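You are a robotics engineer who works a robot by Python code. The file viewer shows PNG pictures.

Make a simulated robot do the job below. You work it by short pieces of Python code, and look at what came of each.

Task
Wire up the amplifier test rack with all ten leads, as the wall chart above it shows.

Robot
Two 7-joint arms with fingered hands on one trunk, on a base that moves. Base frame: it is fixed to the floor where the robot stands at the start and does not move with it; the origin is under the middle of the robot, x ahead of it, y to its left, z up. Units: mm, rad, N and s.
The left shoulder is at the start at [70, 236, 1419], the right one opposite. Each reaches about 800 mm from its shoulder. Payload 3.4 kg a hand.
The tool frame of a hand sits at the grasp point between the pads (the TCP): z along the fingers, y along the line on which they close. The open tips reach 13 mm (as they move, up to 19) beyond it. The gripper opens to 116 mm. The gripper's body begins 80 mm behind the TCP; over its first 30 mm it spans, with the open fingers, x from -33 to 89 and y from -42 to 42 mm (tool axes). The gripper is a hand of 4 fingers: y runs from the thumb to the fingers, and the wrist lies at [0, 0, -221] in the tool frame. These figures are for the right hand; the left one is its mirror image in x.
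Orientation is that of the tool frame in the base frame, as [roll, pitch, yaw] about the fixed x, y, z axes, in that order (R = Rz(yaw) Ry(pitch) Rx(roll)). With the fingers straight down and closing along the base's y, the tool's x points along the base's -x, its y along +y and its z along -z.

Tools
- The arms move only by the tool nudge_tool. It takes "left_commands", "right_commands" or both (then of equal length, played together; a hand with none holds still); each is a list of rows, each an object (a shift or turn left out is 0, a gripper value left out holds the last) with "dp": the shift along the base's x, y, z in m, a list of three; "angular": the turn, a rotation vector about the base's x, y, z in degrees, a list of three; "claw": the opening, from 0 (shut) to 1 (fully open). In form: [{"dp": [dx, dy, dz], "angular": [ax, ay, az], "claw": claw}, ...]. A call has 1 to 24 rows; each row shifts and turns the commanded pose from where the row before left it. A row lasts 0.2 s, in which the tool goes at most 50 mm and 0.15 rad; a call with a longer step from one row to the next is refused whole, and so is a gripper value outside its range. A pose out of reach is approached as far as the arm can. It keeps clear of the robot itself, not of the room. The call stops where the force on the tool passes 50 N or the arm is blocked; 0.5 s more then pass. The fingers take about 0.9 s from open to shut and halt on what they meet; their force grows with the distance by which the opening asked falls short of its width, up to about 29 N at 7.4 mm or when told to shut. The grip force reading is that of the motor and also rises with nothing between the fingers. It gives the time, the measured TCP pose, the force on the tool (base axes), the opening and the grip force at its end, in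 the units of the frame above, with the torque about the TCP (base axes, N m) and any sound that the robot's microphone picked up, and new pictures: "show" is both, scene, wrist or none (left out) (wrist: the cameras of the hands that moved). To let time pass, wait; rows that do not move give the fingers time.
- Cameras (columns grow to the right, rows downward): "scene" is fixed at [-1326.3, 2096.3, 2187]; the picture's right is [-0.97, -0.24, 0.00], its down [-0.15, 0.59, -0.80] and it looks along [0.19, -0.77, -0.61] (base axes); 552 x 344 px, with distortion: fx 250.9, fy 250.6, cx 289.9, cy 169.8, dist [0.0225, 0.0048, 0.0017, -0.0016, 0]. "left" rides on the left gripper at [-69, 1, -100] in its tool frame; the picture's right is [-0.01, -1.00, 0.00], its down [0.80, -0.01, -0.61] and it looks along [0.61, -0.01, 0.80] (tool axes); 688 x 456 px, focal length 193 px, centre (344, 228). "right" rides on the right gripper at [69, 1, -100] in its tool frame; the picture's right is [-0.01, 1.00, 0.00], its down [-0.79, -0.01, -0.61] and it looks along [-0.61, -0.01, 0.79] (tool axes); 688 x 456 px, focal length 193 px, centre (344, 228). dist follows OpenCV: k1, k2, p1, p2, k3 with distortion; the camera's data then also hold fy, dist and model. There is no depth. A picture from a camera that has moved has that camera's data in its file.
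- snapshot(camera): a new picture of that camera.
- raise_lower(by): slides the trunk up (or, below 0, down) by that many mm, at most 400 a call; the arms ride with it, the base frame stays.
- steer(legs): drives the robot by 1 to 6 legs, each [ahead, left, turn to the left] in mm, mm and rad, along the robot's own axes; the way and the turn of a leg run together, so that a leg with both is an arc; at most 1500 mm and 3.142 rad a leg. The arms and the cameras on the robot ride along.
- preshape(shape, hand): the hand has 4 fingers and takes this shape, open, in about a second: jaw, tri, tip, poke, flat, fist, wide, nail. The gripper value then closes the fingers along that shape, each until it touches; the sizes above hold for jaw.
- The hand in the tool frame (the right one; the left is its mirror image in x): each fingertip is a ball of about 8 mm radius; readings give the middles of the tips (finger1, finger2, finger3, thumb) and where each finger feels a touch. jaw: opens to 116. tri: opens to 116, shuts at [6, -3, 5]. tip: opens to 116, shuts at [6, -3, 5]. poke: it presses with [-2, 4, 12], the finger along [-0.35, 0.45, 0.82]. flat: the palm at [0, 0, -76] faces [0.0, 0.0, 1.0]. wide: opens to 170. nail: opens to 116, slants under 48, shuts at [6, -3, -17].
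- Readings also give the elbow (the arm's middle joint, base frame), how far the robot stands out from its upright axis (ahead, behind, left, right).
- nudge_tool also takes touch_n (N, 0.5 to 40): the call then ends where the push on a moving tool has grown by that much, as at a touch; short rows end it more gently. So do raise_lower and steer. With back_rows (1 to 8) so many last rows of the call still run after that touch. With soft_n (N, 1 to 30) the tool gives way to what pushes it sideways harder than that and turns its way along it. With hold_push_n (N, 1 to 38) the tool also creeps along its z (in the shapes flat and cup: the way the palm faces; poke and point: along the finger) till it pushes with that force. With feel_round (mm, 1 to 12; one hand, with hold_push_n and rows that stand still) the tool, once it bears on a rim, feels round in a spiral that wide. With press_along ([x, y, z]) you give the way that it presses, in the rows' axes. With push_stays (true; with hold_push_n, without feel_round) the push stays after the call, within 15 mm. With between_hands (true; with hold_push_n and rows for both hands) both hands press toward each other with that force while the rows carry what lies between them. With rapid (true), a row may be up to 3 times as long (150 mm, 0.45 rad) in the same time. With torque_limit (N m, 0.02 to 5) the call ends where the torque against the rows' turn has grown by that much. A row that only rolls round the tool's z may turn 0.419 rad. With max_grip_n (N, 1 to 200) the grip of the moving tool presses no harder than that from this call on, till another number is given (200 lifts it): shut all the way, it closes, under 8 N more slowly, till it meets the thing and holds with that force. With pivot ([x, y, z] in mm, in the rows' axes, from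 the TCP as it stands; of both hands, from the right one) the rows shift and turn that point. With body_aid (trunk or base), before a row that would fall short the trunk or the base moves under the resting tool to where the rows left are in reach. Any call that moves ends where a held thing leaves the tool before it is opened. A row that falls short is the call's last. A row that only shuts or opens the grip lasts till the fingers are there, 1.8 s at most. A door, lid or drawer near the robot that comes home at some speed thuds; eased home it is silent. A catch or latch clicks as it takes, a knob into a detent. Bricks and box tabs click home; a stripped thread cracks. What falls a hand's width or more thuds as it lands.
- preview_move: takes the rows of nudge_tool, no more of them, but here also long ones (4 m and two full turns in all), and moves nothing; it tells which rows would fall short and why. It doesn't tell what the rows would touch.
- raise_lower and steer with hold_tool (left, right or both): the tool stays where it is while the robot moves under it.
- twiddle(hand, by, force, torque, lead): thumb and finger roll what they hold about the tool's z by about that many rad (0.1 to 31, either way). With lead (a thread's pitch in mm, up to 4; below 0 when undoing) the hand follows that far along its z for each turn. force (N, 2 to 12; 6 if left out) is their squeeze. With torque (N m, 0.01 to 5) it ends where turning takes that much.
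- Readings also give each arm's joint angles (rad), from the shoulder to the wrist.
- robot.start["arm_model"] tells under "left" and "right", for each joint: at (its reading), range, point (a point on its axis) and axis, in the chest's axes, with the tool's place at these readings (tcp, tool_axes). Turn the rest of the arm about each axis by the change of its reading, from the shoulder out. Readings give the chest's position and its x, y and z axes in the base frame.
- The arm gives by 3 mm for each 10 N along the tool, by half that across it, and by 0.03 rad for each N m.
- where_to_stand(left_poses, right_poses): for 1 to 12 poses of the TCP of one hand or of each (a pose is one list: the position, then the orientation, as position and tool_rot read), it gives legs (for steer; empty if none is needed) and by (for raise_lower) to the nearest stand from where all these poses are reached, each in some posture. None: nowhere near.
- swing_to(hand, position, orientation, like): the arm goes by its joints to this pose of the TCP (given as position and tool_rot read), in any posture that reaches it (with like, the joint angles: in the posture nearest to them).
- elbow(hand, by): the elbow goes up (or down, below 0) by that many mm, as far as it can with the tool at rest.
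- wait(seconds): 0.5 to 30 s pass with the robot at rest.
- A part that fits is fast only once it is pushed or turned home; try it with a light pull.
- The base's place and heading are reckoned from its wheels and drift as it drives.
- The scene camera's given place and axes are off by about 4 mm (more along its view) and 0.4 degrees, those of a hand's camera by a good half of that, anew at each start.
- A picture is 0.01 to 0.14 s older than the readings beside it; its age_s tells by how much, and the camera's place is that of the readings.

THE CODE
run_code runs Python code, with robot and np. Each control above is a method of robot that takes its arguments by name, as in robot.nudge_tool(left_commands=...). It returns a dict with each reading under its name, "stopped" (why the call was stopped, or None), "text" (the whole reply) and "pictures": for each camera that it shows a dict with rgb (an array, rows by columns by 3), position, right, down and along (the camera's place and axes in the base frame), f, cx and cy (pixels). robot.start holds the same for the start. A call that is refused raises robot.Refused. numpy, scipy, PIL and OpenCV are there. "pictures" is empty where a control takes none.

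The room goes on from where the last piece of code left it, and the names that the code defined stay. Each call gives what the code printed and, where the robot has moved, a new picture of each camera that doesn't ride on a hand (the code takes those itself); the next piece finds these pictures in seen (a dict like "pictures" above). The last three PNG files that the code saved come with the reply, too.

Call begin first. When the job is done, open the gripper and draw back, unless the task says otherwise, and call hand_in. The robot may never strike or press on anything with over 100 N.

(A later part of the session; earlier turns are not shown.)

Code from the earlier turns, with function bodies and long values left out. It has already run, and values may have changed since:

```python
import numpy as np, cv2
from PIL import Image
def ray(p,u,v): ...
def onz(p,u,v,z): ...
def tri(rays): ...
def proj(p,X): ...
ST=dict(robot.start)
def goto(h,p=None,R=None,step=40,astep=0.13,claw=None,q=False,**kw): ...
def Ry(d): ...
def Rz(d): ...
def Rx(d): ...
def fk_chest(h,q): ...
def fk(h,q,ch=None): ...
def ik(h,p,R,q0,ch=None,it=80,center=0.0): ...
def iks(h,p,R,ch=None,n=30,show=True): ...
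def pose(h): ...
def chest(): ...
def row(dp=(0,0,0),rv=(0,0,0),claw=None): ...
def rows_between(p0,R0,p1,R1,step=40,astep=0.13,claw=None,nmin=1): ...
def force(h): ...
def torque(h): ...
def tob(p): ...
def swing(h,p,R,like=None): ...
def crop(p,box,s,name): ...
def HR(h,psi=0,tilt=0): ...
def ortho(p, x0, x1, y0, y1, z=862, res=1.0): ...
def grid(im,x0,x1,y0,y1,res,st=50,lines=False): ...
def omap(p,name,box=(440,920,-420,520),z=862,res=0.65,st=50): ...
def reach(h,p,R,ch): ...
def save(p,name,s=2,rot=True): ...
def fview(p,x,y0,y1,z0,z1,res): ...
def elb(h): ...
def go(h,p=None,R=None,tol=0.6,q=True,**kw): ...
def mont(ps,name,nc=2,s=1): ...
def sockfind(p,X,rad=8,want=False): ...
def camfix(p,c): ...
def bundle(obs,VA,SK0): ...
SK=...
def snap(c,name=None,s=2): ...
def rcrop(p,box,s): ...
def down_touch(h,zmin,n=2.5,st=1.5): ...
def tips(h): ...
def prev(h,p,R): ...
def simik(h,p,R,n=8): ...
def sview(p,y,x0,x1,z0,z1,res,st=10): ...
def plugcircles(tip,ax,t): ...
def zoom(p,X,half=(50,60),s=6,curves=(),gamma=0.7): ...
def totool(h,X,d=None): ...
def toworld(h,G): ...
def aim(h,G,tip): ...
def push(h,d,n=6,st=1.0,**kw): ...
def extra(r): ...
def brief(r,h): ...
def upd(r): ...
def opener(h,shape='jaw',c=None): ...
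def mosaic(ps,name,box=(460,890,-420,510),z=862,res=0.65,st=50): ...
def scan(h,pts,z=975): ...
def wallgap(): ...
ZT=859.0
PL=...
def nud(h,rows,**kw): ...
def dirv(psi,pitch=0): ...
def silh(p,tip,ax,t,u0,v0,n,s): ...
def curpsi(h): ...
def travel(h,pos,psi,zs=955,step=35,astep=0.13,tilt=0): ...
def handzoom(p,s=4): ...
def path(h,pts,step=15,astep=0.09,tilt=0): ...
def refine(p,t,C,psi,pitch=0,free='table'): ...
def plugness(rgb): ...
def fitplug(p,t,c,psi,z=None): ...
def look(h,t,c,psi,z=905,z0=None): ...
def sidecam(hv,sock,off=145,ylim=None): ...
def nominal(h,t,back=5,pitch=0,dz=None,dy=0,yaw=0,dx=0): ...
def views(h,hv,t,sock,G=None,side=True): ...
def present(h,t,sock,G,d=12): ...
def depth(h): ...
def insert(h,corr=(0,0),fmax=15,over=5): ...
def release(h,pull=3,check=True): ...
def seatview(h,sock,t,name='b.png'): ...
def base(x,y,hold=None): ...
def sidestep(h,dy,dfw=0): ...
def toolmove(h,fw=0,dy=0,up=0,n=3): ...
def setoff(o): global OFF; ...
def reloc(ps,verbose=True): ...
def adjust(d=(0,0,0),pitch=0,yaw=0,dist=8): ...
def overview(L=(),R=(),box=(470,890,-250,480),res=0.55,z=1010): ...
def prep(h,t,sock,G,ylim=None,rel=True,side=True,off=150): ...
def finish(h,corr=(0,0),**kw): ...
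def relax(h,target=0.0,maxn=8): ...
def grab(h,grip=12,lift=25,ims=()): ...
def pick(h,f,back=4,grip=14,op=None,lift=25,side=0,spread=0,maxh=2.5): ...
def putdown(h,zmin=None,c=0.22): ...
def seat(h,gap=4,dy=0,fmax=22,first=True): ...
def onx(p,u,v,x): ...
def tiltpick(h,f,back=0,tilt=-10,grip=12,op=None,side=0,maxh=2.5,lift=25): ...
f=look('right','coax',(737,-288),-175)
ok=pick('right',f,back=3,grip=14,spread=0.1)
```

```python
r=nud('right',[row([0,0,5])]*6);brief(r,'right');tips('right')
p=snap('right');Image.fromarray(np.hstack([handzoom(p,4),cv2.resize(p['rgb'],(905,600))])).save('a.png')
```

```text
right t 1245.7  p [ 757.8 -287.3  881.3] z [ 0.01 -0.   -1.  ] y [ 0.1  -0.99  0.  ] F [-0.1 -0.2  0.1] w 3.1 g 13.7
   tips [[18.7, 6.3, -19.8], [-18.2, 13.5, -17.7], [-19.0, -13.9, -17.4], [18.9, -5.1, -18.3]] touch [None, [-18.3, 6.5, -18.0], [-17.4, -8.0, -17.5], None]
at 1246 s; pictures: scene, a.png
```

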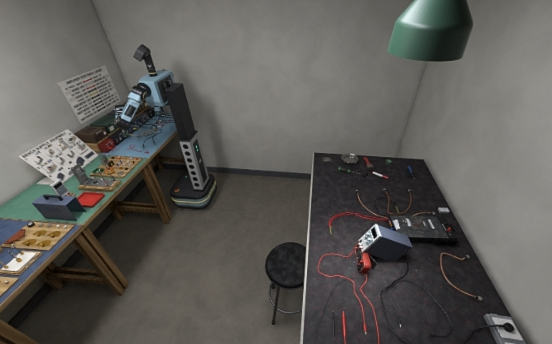

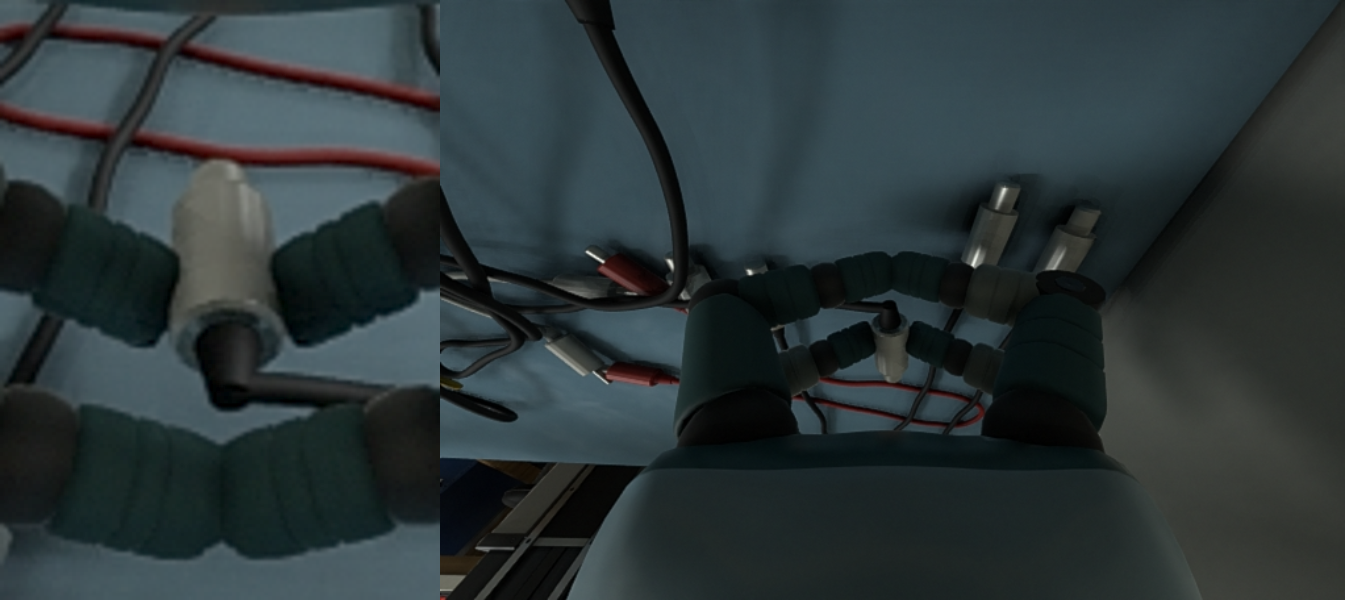

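```python
path('right',[(755,-265,925,-170),(755,-240,945,-90),(765,-235,960,0),(820,-235,995,0)],step=20);print(wallgap());tips('right')
p=snap('right');Image.fromarray(np.hstack([handzoom(p,4),cv2.resize(np.ascontiguousarray(p['rgb'][::-1,::-1]),(905,600))])).save('a.png')
print({k:v.round(1) for k,v in SK.items()})
```

```text
right t 1258.4  p [ 820.9 -234.6  994.2] z [-0. -0. -1.] y [-0.  1. -0.] F [0.  0.2 0. ] w 3.1 g 13.5
106.88416276804605
   tips [[18.9, 6.5, -18.8], [-18.2, 13.5, -17.7], [-19.0, -13.9, -17.4], [18.9, -5.1, -18.3]] touch [None, [-19.4, 7.6, -18.0], [-18.3, -8.3, -17.8], None]
{'feed_radio': array([878.6, 426.4, 896.1]), 'feed_amp': array([877.9, 372.3, 896.1]), 'radio_dc': array([877.1, 302.3, 896.1]), 'radio_spk': array([876.5, 254.7, 896.1]), 'radio_ant': array([875.9, 206.4, 896.1]), 'radio_key': array([875.3, 156.5, 896.1]), 'amp_dc': array([874.6,  92.7, 896.1]), 'amp_key': array([874. ,  43. , 896.1]), 'amp_in': array([873.3,  -8.8, 896.1]), 'amp_out': array([872.7, -62.5, 896.1]), 'filt_in': array([ 871.8, -139.6,  896.1]), 'filt_out': array([ 870.9, -209.2,  896.1]), 'dummy': array([ 869.9, -292. ,  896.1]), 'spk': array([937.7, 329. , 995.5]), 'swr_tx': array([935.7, 163.3, 995.5]), 'swr_ant': array([934.9,  95.7, 995.5]), 'counter': array([ 932.5, -100.7,  995.5]), 'tap': array([ 931.6, -180.3,  995.5]), 'watt_in': array([ 930.9, -235.9,  995.5]), 'watt_out': array([ 930.2, -290.8,  995.5])}
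at 1259 s; pictures: scene, a.png
```

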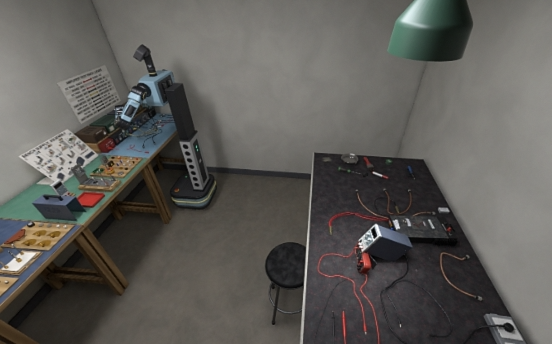

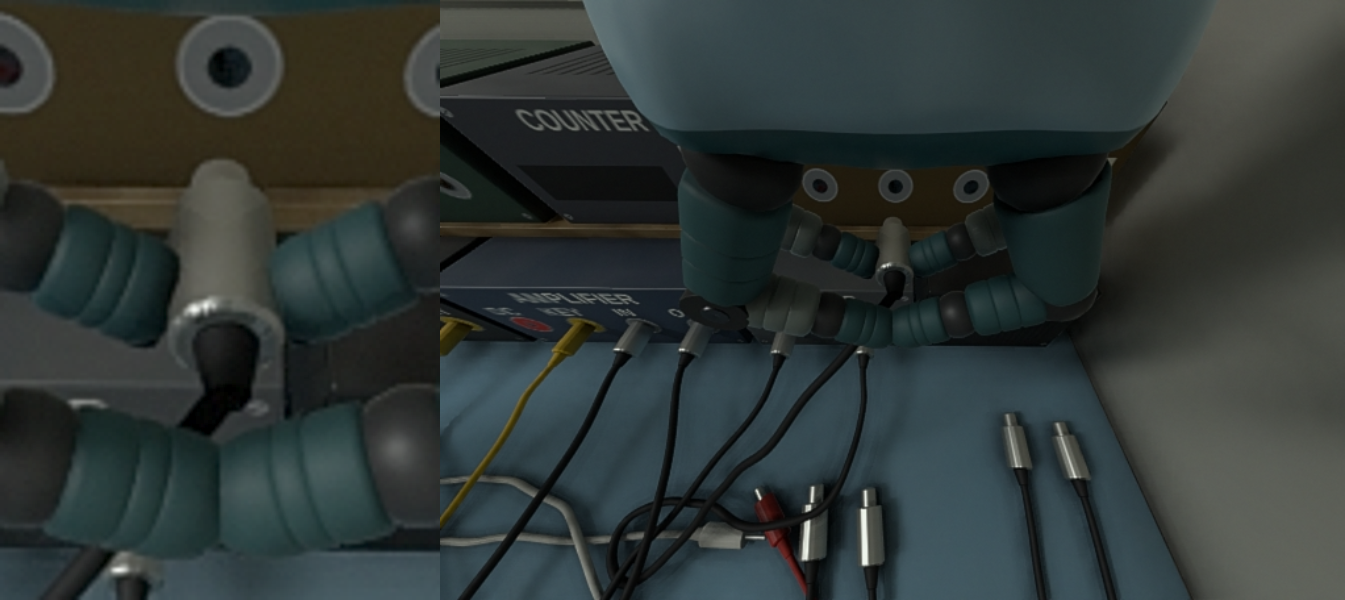

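```python
goto('right',[845,-236,992],HR('right',0),step=15)
prep('right','coax','watt_in',nominal('right','coax',back=3),ylim=0)
```

```text
right t 1259.7  p [ 845.6 -235.9  991.5] z [ 0.    0.01 -1.  ] y [0.   1.   0.01] F [-0.3  1.  -0.8] w 3.1 g 13.7
left t 1267.4  p [ 847.9   -0.  1019.5] z [ 0.09 -0.64 -0.77] y [-0.99 -0.14  0.01] F [ 0.7 -0.1  0.1] w 115.5 g 0.1
   q [0.789, 0.08, -1.134, 1.134, 1.152, -0.915, -2.251] elbow [ 624.  369. 1237.]
reloc 3 ['dummy', 'watt_in', 'swr_ant'] off [-2.1 -6.1 -8.6] rms px 0.34
right t 1270.0  p [ 873.3 -236.6  978.8] z [ 0.  0. -1.] y [-0.  1.  0.] F [ 0.5  1.  -0.6] w 3.1 g 13.9
tip-socket [-12.    0.6   0.2] axis [1. 0. 0.]
at 1270 s; pictures: scene, a.png
```

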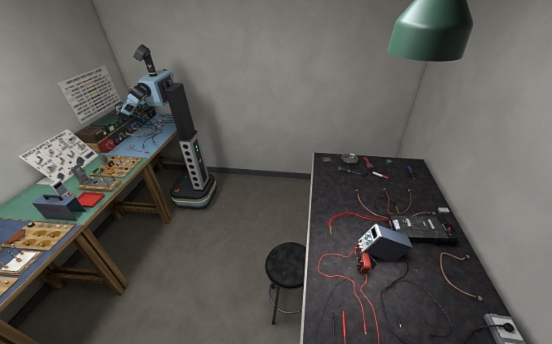

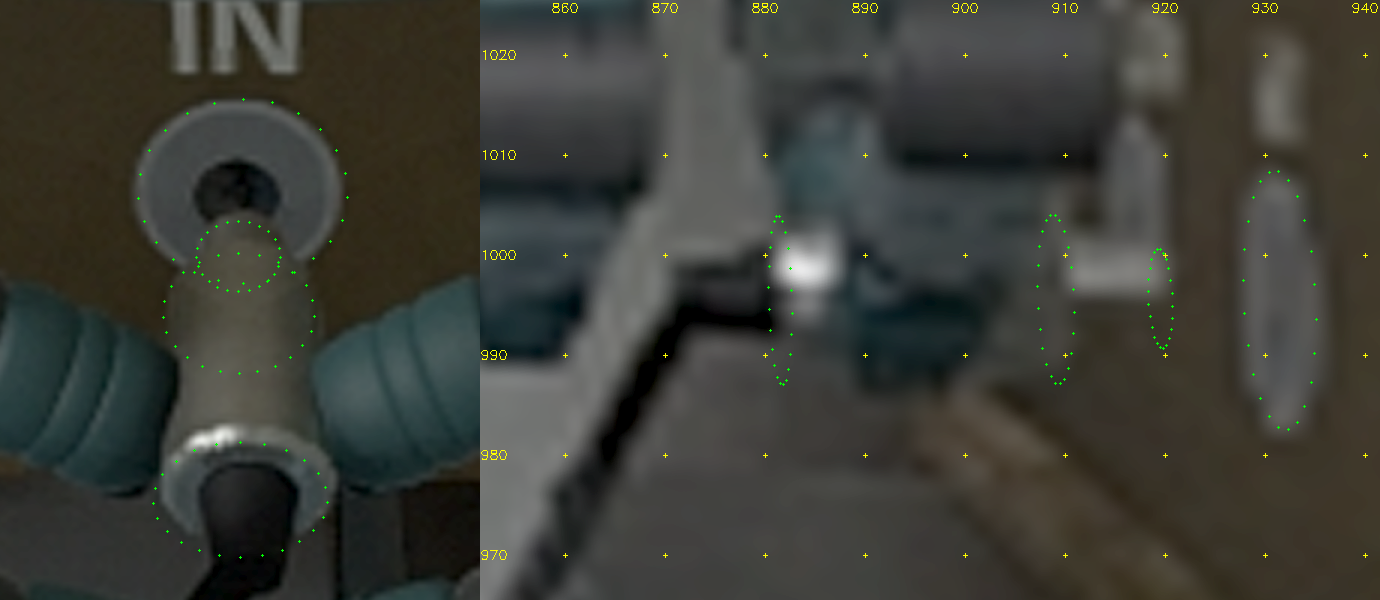

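```python
adjust((0.3,-0.6,1.0),pitch=-1)
views('right','left','coax','watt_in')
```

```text
right t 1271.8  p [ 877.1 -237.5  977. ] z [ 0.01 -0.   -1.  ] y [-0.01  1.   -0.  ] F [-0.3  0.3 -0.1] w 3.1 g 13.9
tip-socket [-8.1 -0.7 -0.2] axis [ 1.    0.01 -0.  ]
at 1272 s; pictures: scene, a.png
```

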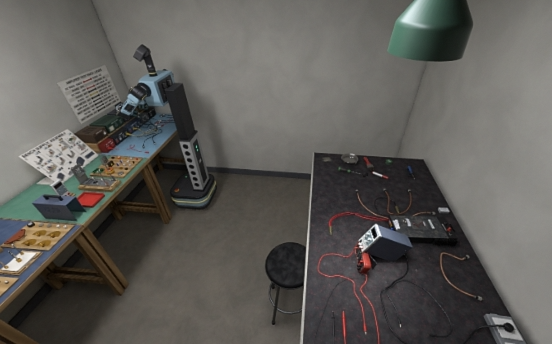

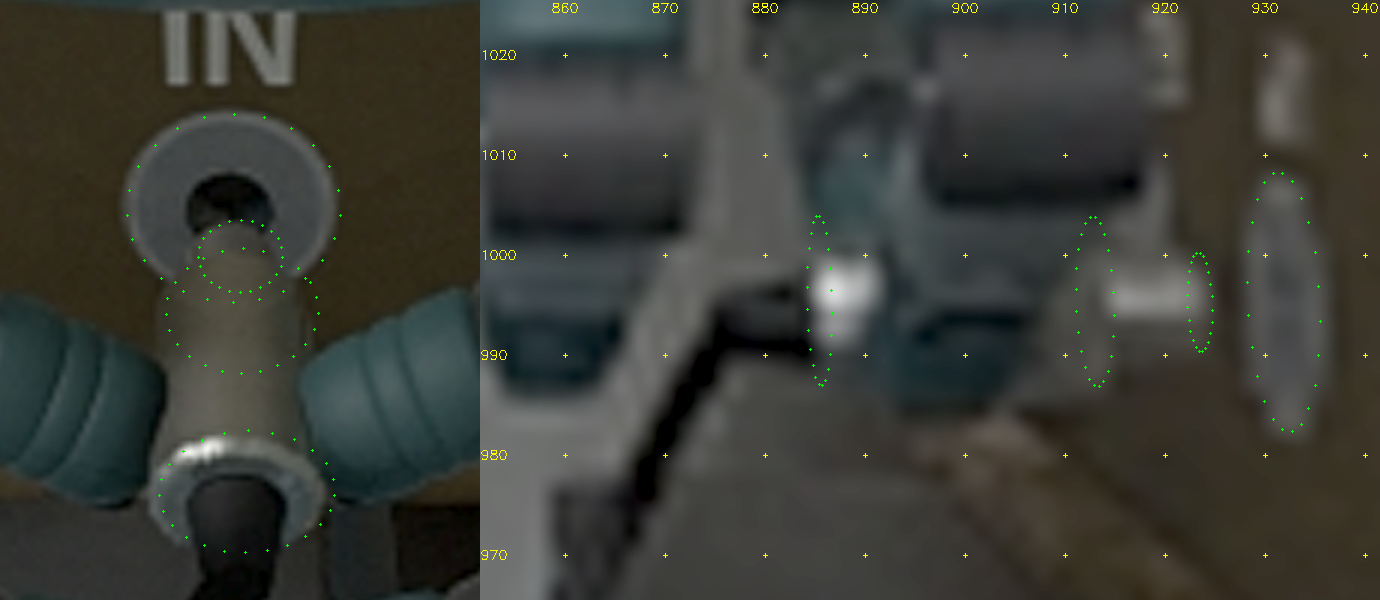

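```python
finish('right',(0.3,0.7),fmax=16)
```

```text
d [-3.3 -0.8 -0.6] F [-0.7 -0.2  0.5]
  d [-2.5 -1.2 -0.4] F [-0.3  0.3 -0.4] g 14.1 
  d [-0.1 -1.1  0.8] F [-0.  -1.4 -0.5] g 13.5 
  d [ 1.9 -0.9  0.5] F [-2.7  1.4 -0.7] g 13.5 
  d [ 2.9 -0.  -0.8] F [-4.4 -0.6  0. ] g 14.0 
  d [ 4.7 -0.1 -0.2] F [-5.4 -0.1 -0.2] g 13.9 
  d [ 5.1 -0.5 -0.8] F [-7.   1.1 -0.1] g 14.0 
  d [ 6.3 -1.1 -0.4] F [-10.1   1.2   0.9] g 14.1 
  d [10.  -1.   0.6] F [-7.6  0.9  0.2] g 14.0 
  d [11.7  0.3  0.2] F [-8.7  0.7  0.9] g 14.4 
  d [12.6  0.1 -0.6] F [-9.   1.   0.9] g 14.6 
  d [14.2 -0.4  0.7] F [-11.    0.5   0.1] g 14.4 
  d [14.9 -0.7 -0.8] F [-13.7   1.    0.8] g 14.0 
   >>> heard snap at 1287.3
  d [17.5  0.6 -0.5] F [-11.8   3.1   0.4] g 14.0 
  d [17.9  0.4 -0.5] F [-14.2   3.4  -0.2]
SNAP
   pull 3.1
   pull moved 0.6
at 1296 s; pictures: scene, b.png
```

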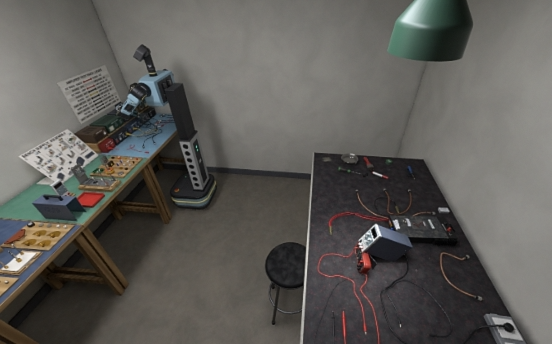

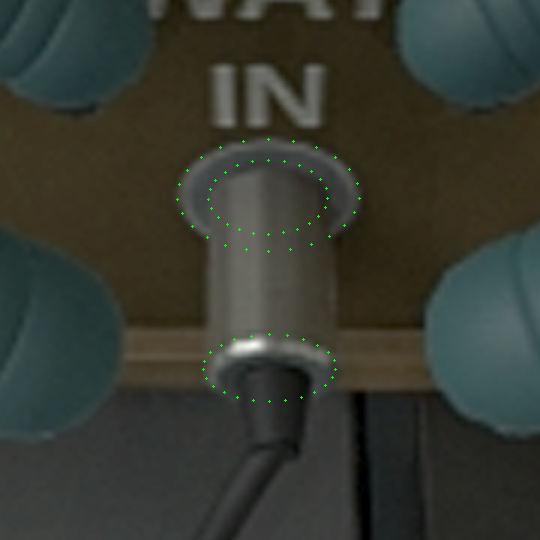

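```python
def sidecheck(hv,sock,t,name=None):
    X=SK[sock];m=PL[t];tip=X+[m['pl'],0,0];ax=np.array([1.,0,0]);cs=plugcircles(tip,ax,t)
    pr=snap(hv);x0,x1,z0,z1=X[0]-60,X[0]+15,X[2]-25,X[2]+25;res=0.1
    im=sview(pr,X[1],x0,x1,z0,z1,res)[:500]
    for c in cs:
        o=pr['position'];k=(X[1]-o[1])/(c[:,1]-o[1]);w=o+(c-o)*k[:,None]
        for q in w: cv2.circle(im,(int(round((q[0]-x0)/res)),int(round((z1-q[2])/res))),1,(0,255,0),-1)
    if name: Image.fromarray(im).save(name)
    return im
sidecheck('left','watt_in','coax','b.png')
goto('right',[800,-250,1030],HR('right',0),step=20)
goto('left',[780,60,1040],HR('left',-40,20));travel('left',[700,300,1020],0,zs=1000)
upd(robot.preshape(shape='jaw',hand='right'))
go('right',[800,-290,960],HR('right',0),tol=3,step=20);print(wallgap())
p=snap('right');omap(p,'a.png',(640,880,-440,-180),ZT+8,0.27)
```

```text
right t 1297.5  p [ 801.5 -250.2 1031.4] z [ 0.   -0.01 -1.  ] y [-0.    1.   -0.01] F [-0.5  0.5  0.4] w 24.9 g 0.0
left t 1299.3  p [ 782.2   60.6 1041.6] z [ 0.27 -0.22 -0.94] y [-0.64 -0.77 -0.01] F [-0.6 -0.9 -0.7] w 115.5 g 0.0
48.21580606887335
at 1305 s; pictures: scene, b.png, a.png
```

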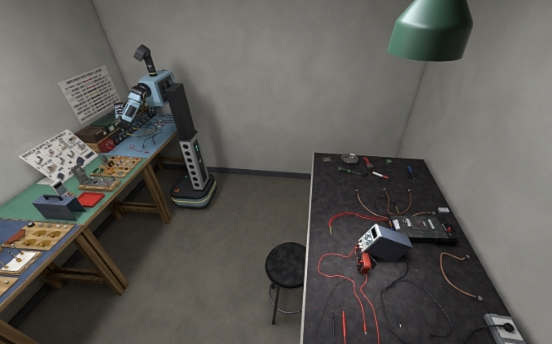

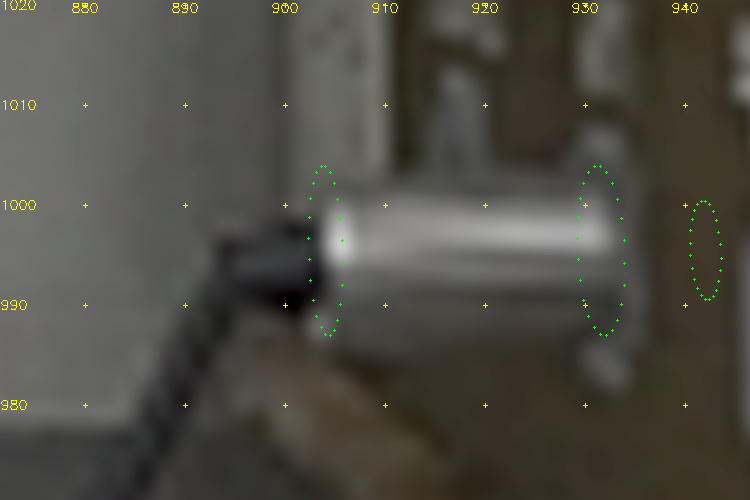

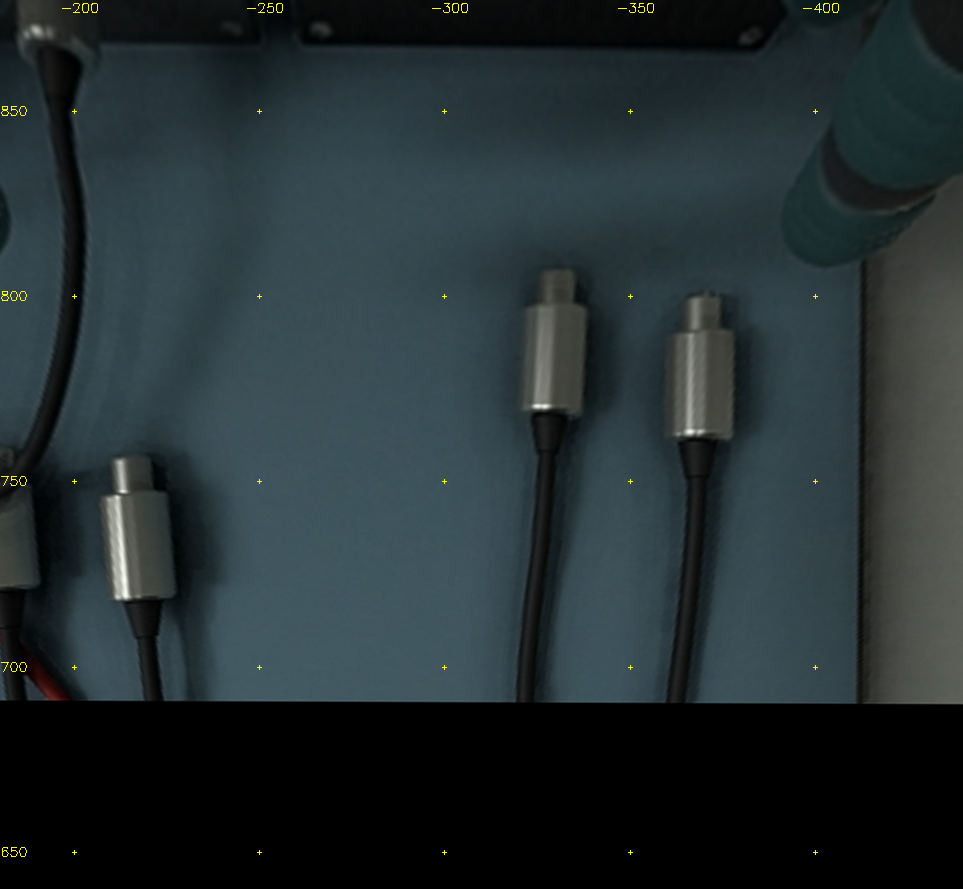

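```python
travel('right',[770,-270,960],-90,zs=960,tilt=10)
base(352,170,hold='both');print(wallgap())
nud('right',[row(claw=0.0)],max_grip_n=10)
go('right',[779,-320,930],HR('right',-90,10),tol=3,step=15);print(wallgap(),elb('right').round())
p=snap('right');omap(p,'a.png',(700,880,-440,-230),ZT+8,0.25);tips('right')
Image.fromarray(cv2.resize(np.ascontiguousarray(p['rgb'][::-1,::-1]),(905,600))).save('b.png')
```

```text
base [348.1 175.5   0. ] None L [ 700.  299. 1041.] R [ 772. -272.  961.]
112.90465572374364
64.36697892817813 [ 495. -169. 1175.]
   tips [[18.6, 7.0, 5.2], [-19.0, 4.9, 3.7], [-19.5, -5.5, 3.7], [19.8, -4.4, 4.2]] touch None
at 1320 s; pictures: scene, a.png, b.png
```

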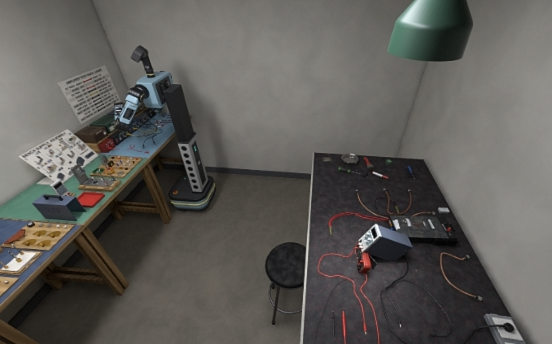

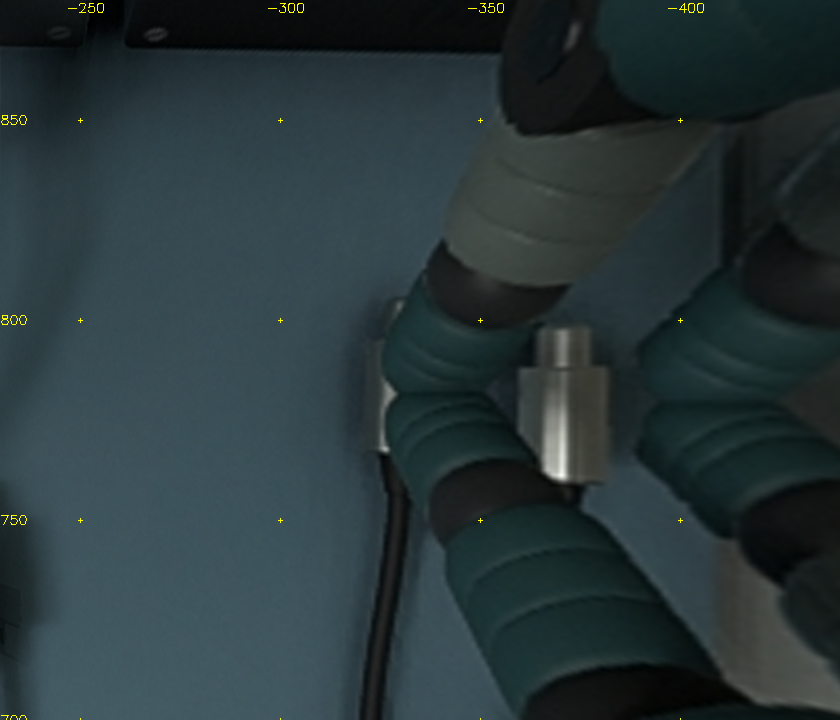

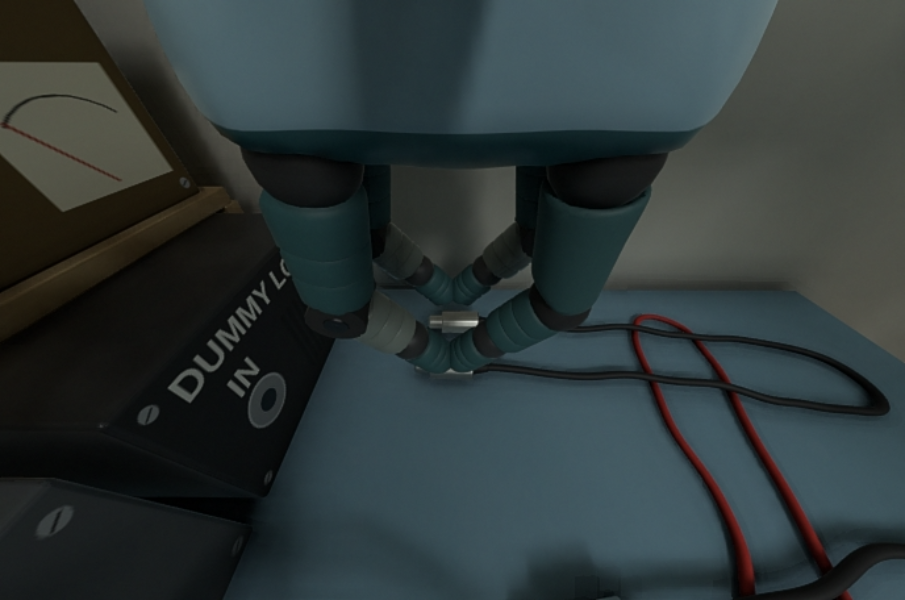

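```python
r=goto('right',[777,-345,915],HR('right',-90,10),step=7,touch_n=4);print(wallgap())
if wallgap()<55: upd(robot.elbow(hand='right',by=-30));print(wallgap())
if not r['stopped']:
    r=goto('right',[777,-369,900],HR('right',-90,10),step=4,touch_n=3);print(wallgap())
p=snap('right');omap(p,'a.png',(700,880,-440,-230),ZT+8,0.25)
Image.fromarray(cv2.resize(np.ascontiguousarray(p['rgb'][::-1,::-1]),(905,600))).save('b.png')
```

```text
right t 1321.2  p [ 778.4 -345.8  916.9] z [ 0.   -0.17 -0.99] y [1. 0. 0.] F [-0.2  0.   0. ] w 0.3 g 9.9
39.480219444639374
41.23501613453851
right t 1324.0  p [ 776.  -367.8  896.3] z [ 0.   -0.18 -0.98] y [1. 0. 0.] F [-0.3  0.   0.2] w 0.3 g 10.1
15.1381840319832
at 1324 s; pictures: scene, a.png, b.png
```

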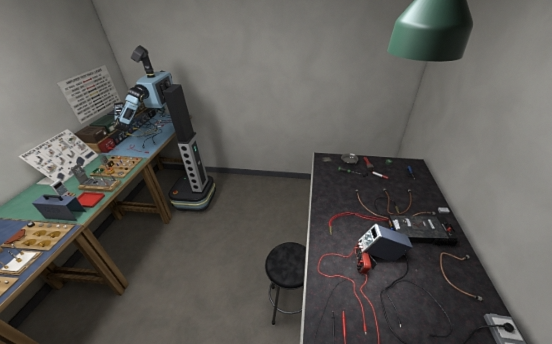

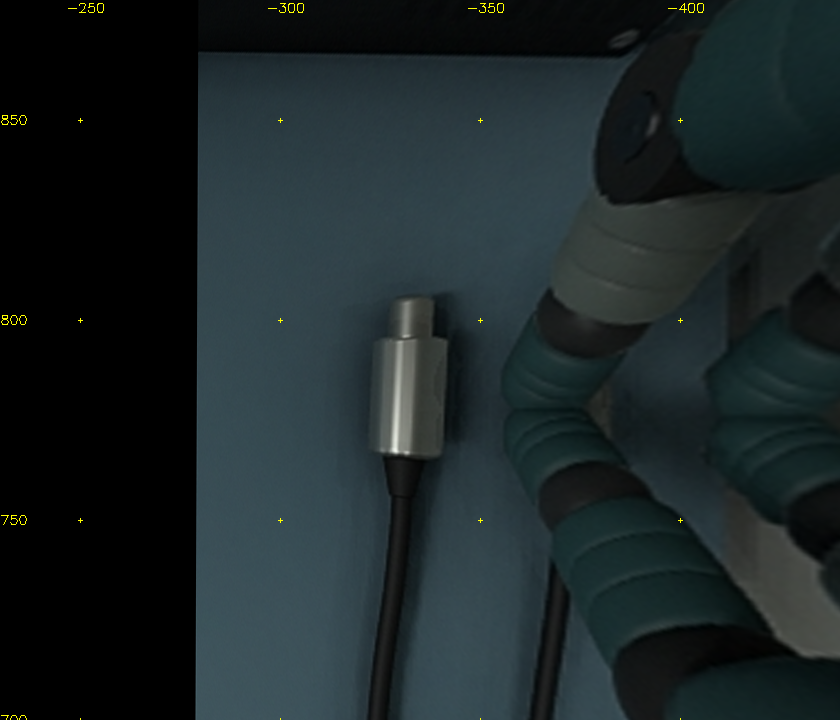

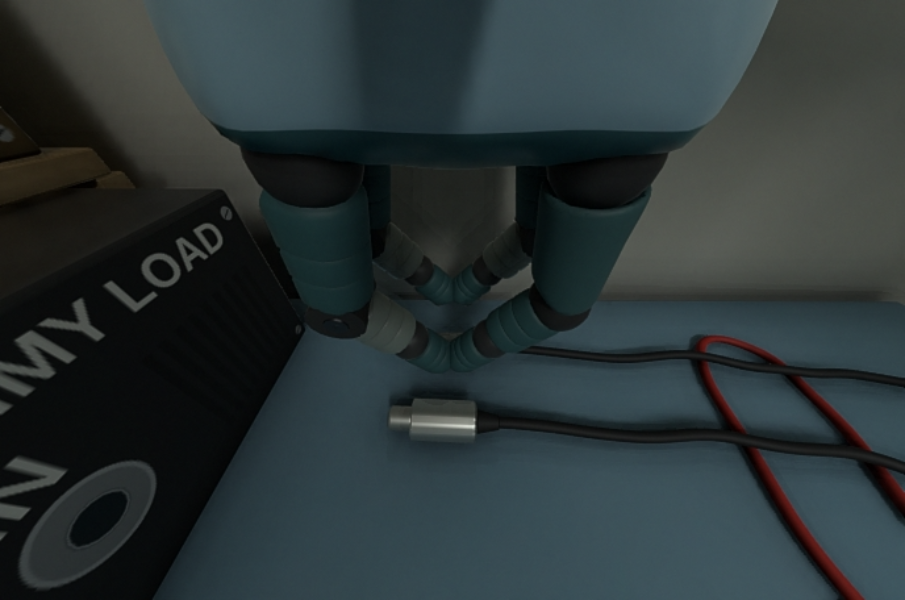

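```python
r=goto('right',[777,-369,876.5],HR('right',-90,10),step=2.5,touch_n=3);tips('right')
p1=snap('right')
if pose('right')[0][2]<879:
    r=nud('right',[row([0,3,0])]*18,touch_n=4);brief(r,'right');tips('right')
p2=snap('right')
mont([cv2.resize(np.ascontiguousarray(p['rgb'][::-1,::-1]),(688,456)) for p in (p1,p2)],'a.png',2)
```

```text
right t 1325.9  p [ 775.9 -369.1  877.8] z [-0.   -0.17 -0.98] y [ 1.   -0.01 -0.  ] F [-0.8 -0.2  0.1] w 0.3 g 9.5
   tips [[18.6, 7.0, 5.2], [-19.0, 4.9, 3.7], [-19.5, -5.5, 3.7], [19.8, -4.4, 4.2]] touch None
right t 1330.1  p [ 776.1 -314.7  877.7] z [-0.   -0.17 -0.98] y [ 1.   -0.01  0.  ] F [-0.9  0.   0.7] w 0.3 g 9.9
   tips [[18.6, 7.0, 5.2], [-19.4, 6.1, 4.0], [-19.5, -5.5, 3.7], [17.3, -4.0, 4.7]] touch None
at 1330 s; pictures: scene, a.png
```

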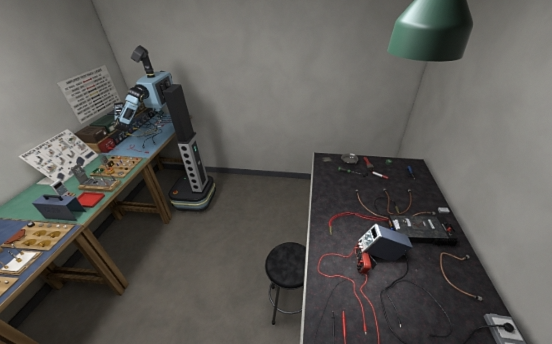

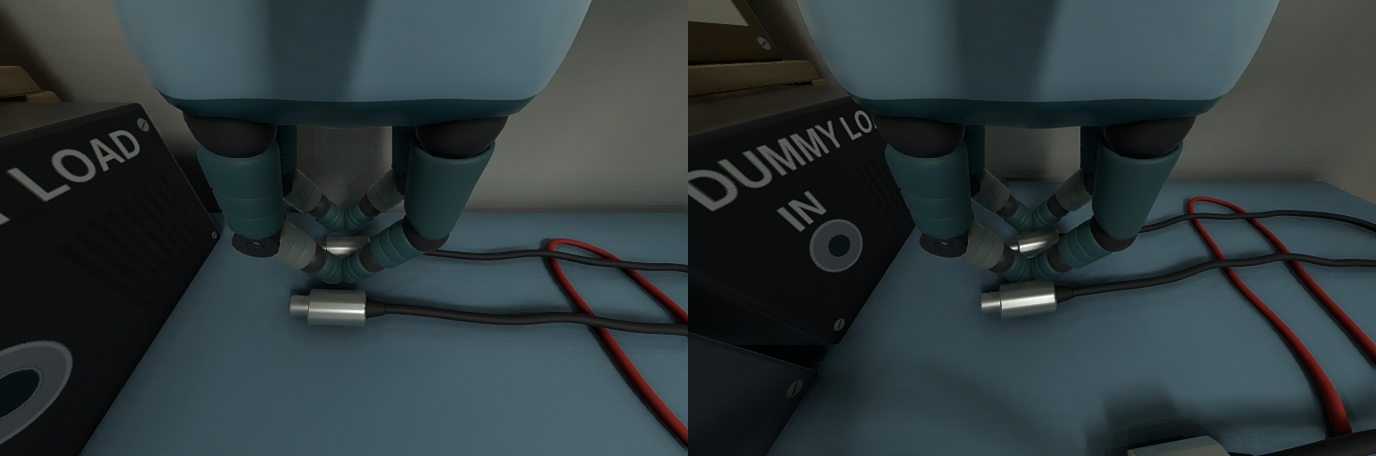

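```python
nud('right',[row([0,-1,0])]+[row([0,0,7])]*4)
goto('right',[779,-278,903],HR('right',-90,10),step=10)
r=goto('right',[779,-278,876.5],HR('right',-90,10),step=2.5,touch_n=3)
if pose('right')[0][2]<879:
    r=nud('right',[row([0,3,0])]*5,touch_n=4);brief(r,'right')
nud('right',[row([0,-1,0])]+[row([0,0,8])]*4)
travel('right',[790,-280,950],0,zs=950);nud('right',[row(claw=1.0)]);print(wallgap())
p=snap('right');omap(p,'a.png',(660,880,-420,-180),ZT+8,0.27)
```

```text
right t 1333.9  p [ 778.5 -276.4  902. ] z [-0.   -0.17 -0.98] y [ 1. -0. -0.] F [-0.4  0.9 -0.9] w 0.3 g 10.0
right t 1337.0 STOP:stopped in row 11 (right hand): the force on the tool changed by as much as was asked p [ 781.3 -278.2  877.7] z [-0.   -0.17 -0.99] y [ 1.  0. -0.] F [0.4 0.1 1.1] w 0.3 g 10.2
right t 1338.5  p [ 779.7 -262.3  878. ] z [-0.   -0.17 -0.98] y [ 1.  0. -0.] F [ 0.5 -1.7  2.3] w 0.3 g 10.5
58.33931577194005
at 1347 s; pictures: scene, a.png
```

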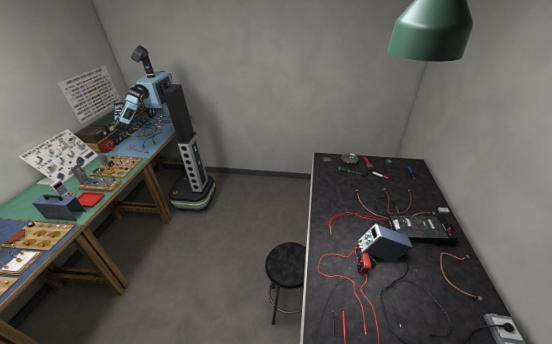

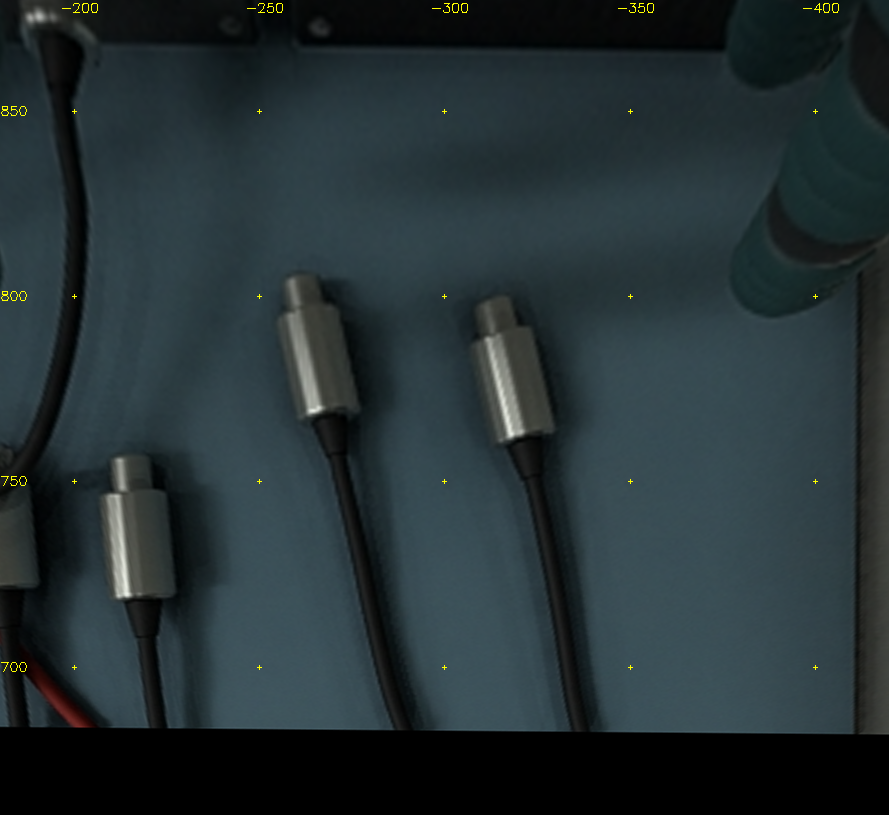

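```python
upd(robot.preshape(shape='nail',hand='right'))
go('right',[765,-295,905],HR('right',12),tol=3,step=15);print(wallgap())
p=snap('right');f=fitplug(p,'coax',(776,-318.5),14,None);f['p']=p;print(f['c'],f['psi'],f['score'])
f2=fitplug(p,'coax',(782,-266),12,None);print(f2['c'],f2['psi'],f2['score'])
mont([f['im'],f2['im']],'a.png',2)
nud('right',[row(claw=0.2)]);print(wallgap(),elb('right'))
```

```text
elbow guard 43 -> 43
   elbow guard 39 -> 40
39.73522626430315
  coarse [ 776.29 -318.73  867.4 ] 13.3
[ 773.53 -319.34  867.4 ] 13.213274464078069 0.5180589854717255
  coarse [ 782.86 -265.83  867.4 ] 12.7
[ 779.64 -266.89  867.4 ] 12.750209692774613 0.5119927227497101
42.5372710181216 [ 504.52 -130.69 1168.  ]
at 1353 s; pictures: scene, a.png
```

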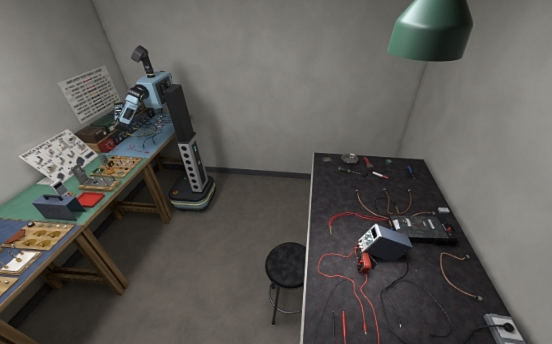

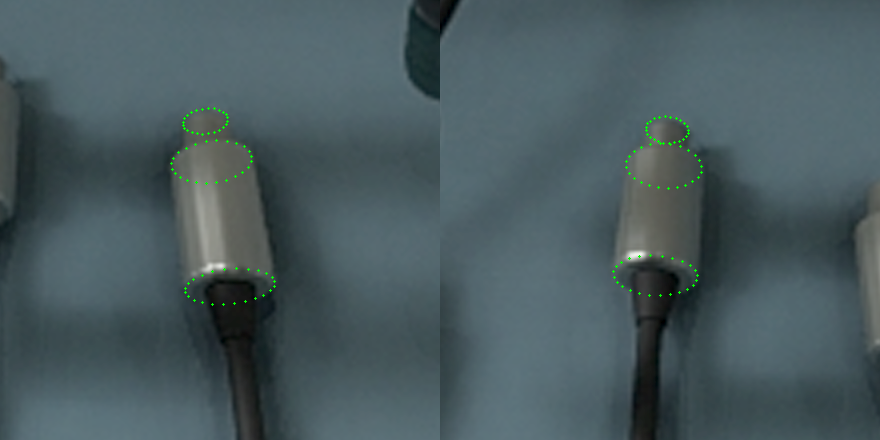

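```python
def nud(h,rows,**kw):
    r=None;i=0
    while i<len(rows):
        big=max(np.linalg.norm(x.get('dp',[0]))*1000+np.linalg.norm(x.get('angular',[0]))*3 for x in rows[i:i+24])
        n=24
        if h=='right' and big>6: n=3 if (wallgap()<90 and elb('right')[1]<-210) else 6
        r=upd(robot.nudge_tool(**{h+'_commands':rows[i:i+n]},**kw));i+=n
        if r['stopped']: break
        if h=='right' and big>6 and wallgap()<45 and elb('right')[1]<-230:
            g0=wallgap();upd(robot.elbow(hand='right',by=-30));print('   elbow guard',round(g0),'->',round(wallgap()))
            if wallgap()<20 and i<len(rows): r['stopped']='wall guard';break
    return r
f['c']=np.array([774.5,-319.1,867.4]);f['psi']=12
goto('right',[754,-318,885],HR('right',12),step=5,touch_n=3);print(wallgap())
ok=pick('right',f,back=3,grip=14,side=1.0);print(ok,wallgap())
```

```text
right t 1355.1  p [ 755.  -318.3  884. ] z [ 0.  0. -1.] y [-0.2   0.98  0.  ] F [-0.1 -0.6  0.2] w 23.0 g 0.1
18.35357866531058
   first touch z 852.4 now 851.1 mat 851.2 [[20.6, 17.6, -7.7], None, [-16.9, -18.1, -8.5], [17.3, -18.1, -7.6]]
right t 1363.8  p [ 752.4 -323.2  874.9] z [ 0.  0. -1.] y [-0.21  0.98  0.  ] F [-0.6 -0.3  0.4] w 4.0 g 14.1
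   tips [[19.1, 8.3, -18.5], [-19.3, 12.6, -17.6], [-19.3, -12.8, -18.1], [18.7, -6.9, -18.1]] touch [None, [-17.8, 8.4, -17.9], [-18.9, -8.0, -17.2], None]
True 22.227800516484876
at 1364 s; pictures: scene, a.png
```

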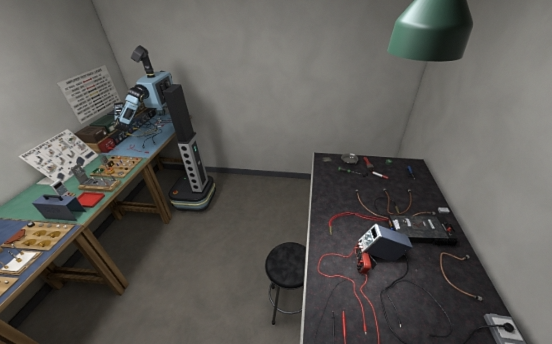

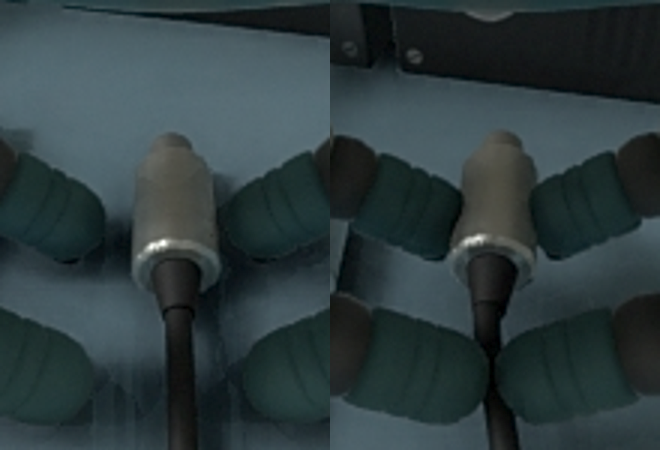

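```python
path('right',[(765,-310,897,5),(785,-293,900,0)])
base(352,145,hold='both');print(wallgap(),elb('right').round())
prep('right','coax','dummy',nominal('right','coax',back=3),ylim=0);print(wallgap(),elb('right').round())
```

```text
right t 1365.1  p [ 786.2 -292.5  900.3] z [-0. -0. -1.] y [ 0.  1. -0.] F [-0.3  1.4  1.3] w 4.0 g 14.2
base [353.8 139.2   0. ] None L [ 700.  300. 1041.] R [ 786. -291.  901.]
53.87642120496264 [ 521. -145. 1165.]
left t 1373.5  p [791.4  -1.1 927.3] z [ 0.08 -0.64 -0.77] y [-0.99 -0.13 -0.  ] F [-0.1  0.8 -0.5] w 115.5 g 0.0
   q [0.679, 0.073, -1.33, 1.058, 1.159, -0.661, -2.271] elbow [ 603.  370. 1211.]
reloc 4 ['dummy', 'radio_dc', 'radio_spk', 'amp_dc'] off [-1.7 -5.5 -8.6] rms px 0.63
right t 1377.2  p [ 812.5 -294.1  879.4] z [-0. -0. -1.] y [-0.  1. -0.] F [0.8 0.8 0.4] w 4.0 g 13.5
tip-socket [-12.2  -1.6  -0. ] axis [ 1.  0. -0.]
49.57372395040585 [ 548. -157. 1181.]
at 1377 s; pictures: scene, a.png
```

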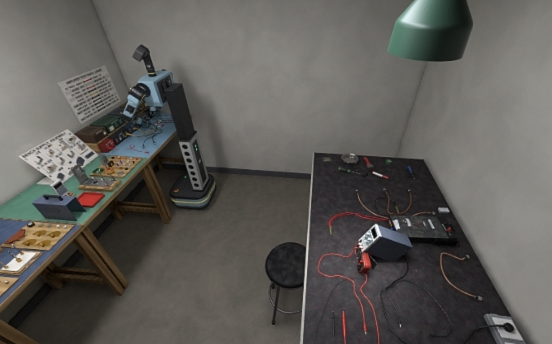

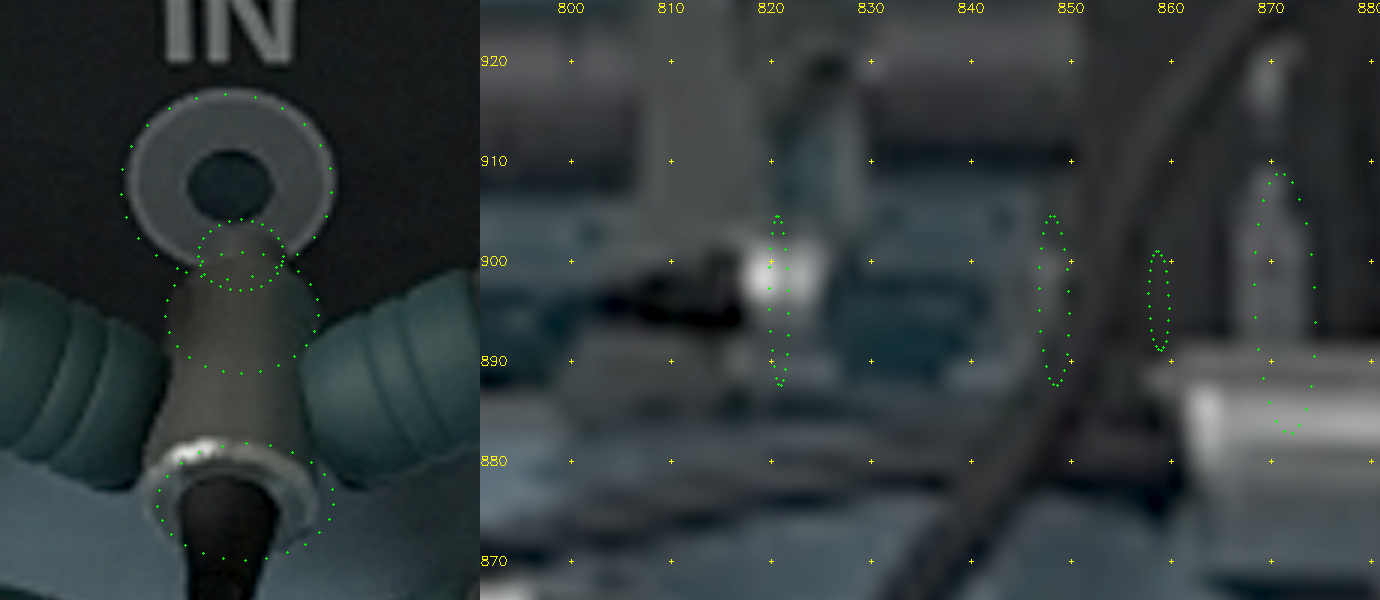

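```python
adjust((-1,0,0.2),pitch=-1.5,yaw=-2)
views('right','left','coax','dummy')
```

```text
right t 1379.0  p [ 817.5 -294.2  876.8] z [ 0.03 -0.   -1.  ] y [-0.04  1.   -0.  ] F [ 0.6  0.3 -0.7] w 4.0 g 14.1
tip-socket [-8.7 -0.1 -1.1] axis [1. 0. 0.]
at 1379 s; pictures: scene, a.png
```

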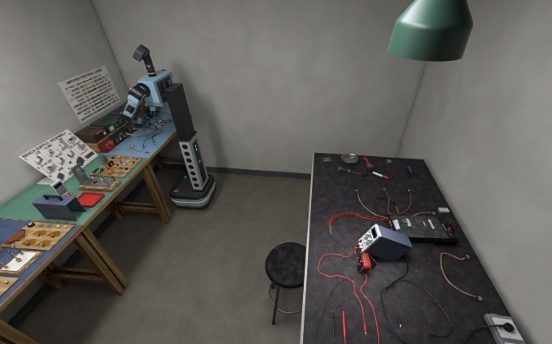

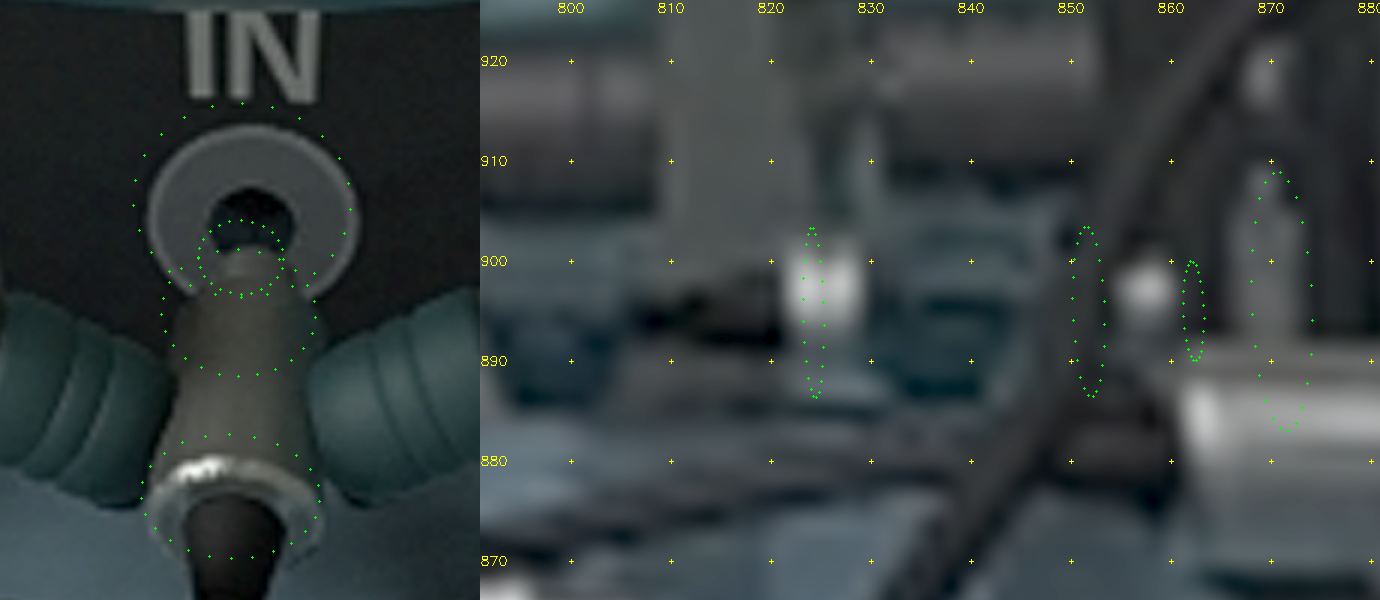

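```python
finish('right',(-0.3,0.6),fmax=16);print(wallgap(),elb('right').round())
```

```text
d [-0.8 -0.2  0.6] F [0.9 0.1 0.4]
  d [-0.7 -0.7 -0.5] F [-0.7 -0.5  0.5] g 13.9 
  d [ 0.2 -0.4 -0.8] F [-0.8  0.   1. ] g 13.5 
  d [ 3.3 -0.1 -0.6] F [-2.7  1.   0.1] g 13.7 
  d [ 5.  -0.5 -0.5] F [-3.6  0.5  0.9] g 13.9 
  d [ 6.2 -0.8 -0.9] F [-5.9  0.7  0.9] g 13.7 
  d [ 6.4  0.2 -0.5] F [-6.9  1.6  0.7] g 13.9 
  d [ 6.9 -0.2 -0.7] F [-10.2   1.3   0.9] g 14.1 
  d [11.  -0.5 -0.6] F [-9.2  1.1  1.4] g 13.9 
   >>> heard snap at 1390.0
  d [12.1 -1.2 -0.4] F [-10.2   1.8   0.7] g 14.1 
  d [12.1 -1.1 -0.4] F [-10.2   1.1   1.4]
SNAP
   pull 3.2
   pull moved 0.3
43.75827893371991 [ 557. -156. 1183.]
at 1400 s; pictures: scene, b.png
```

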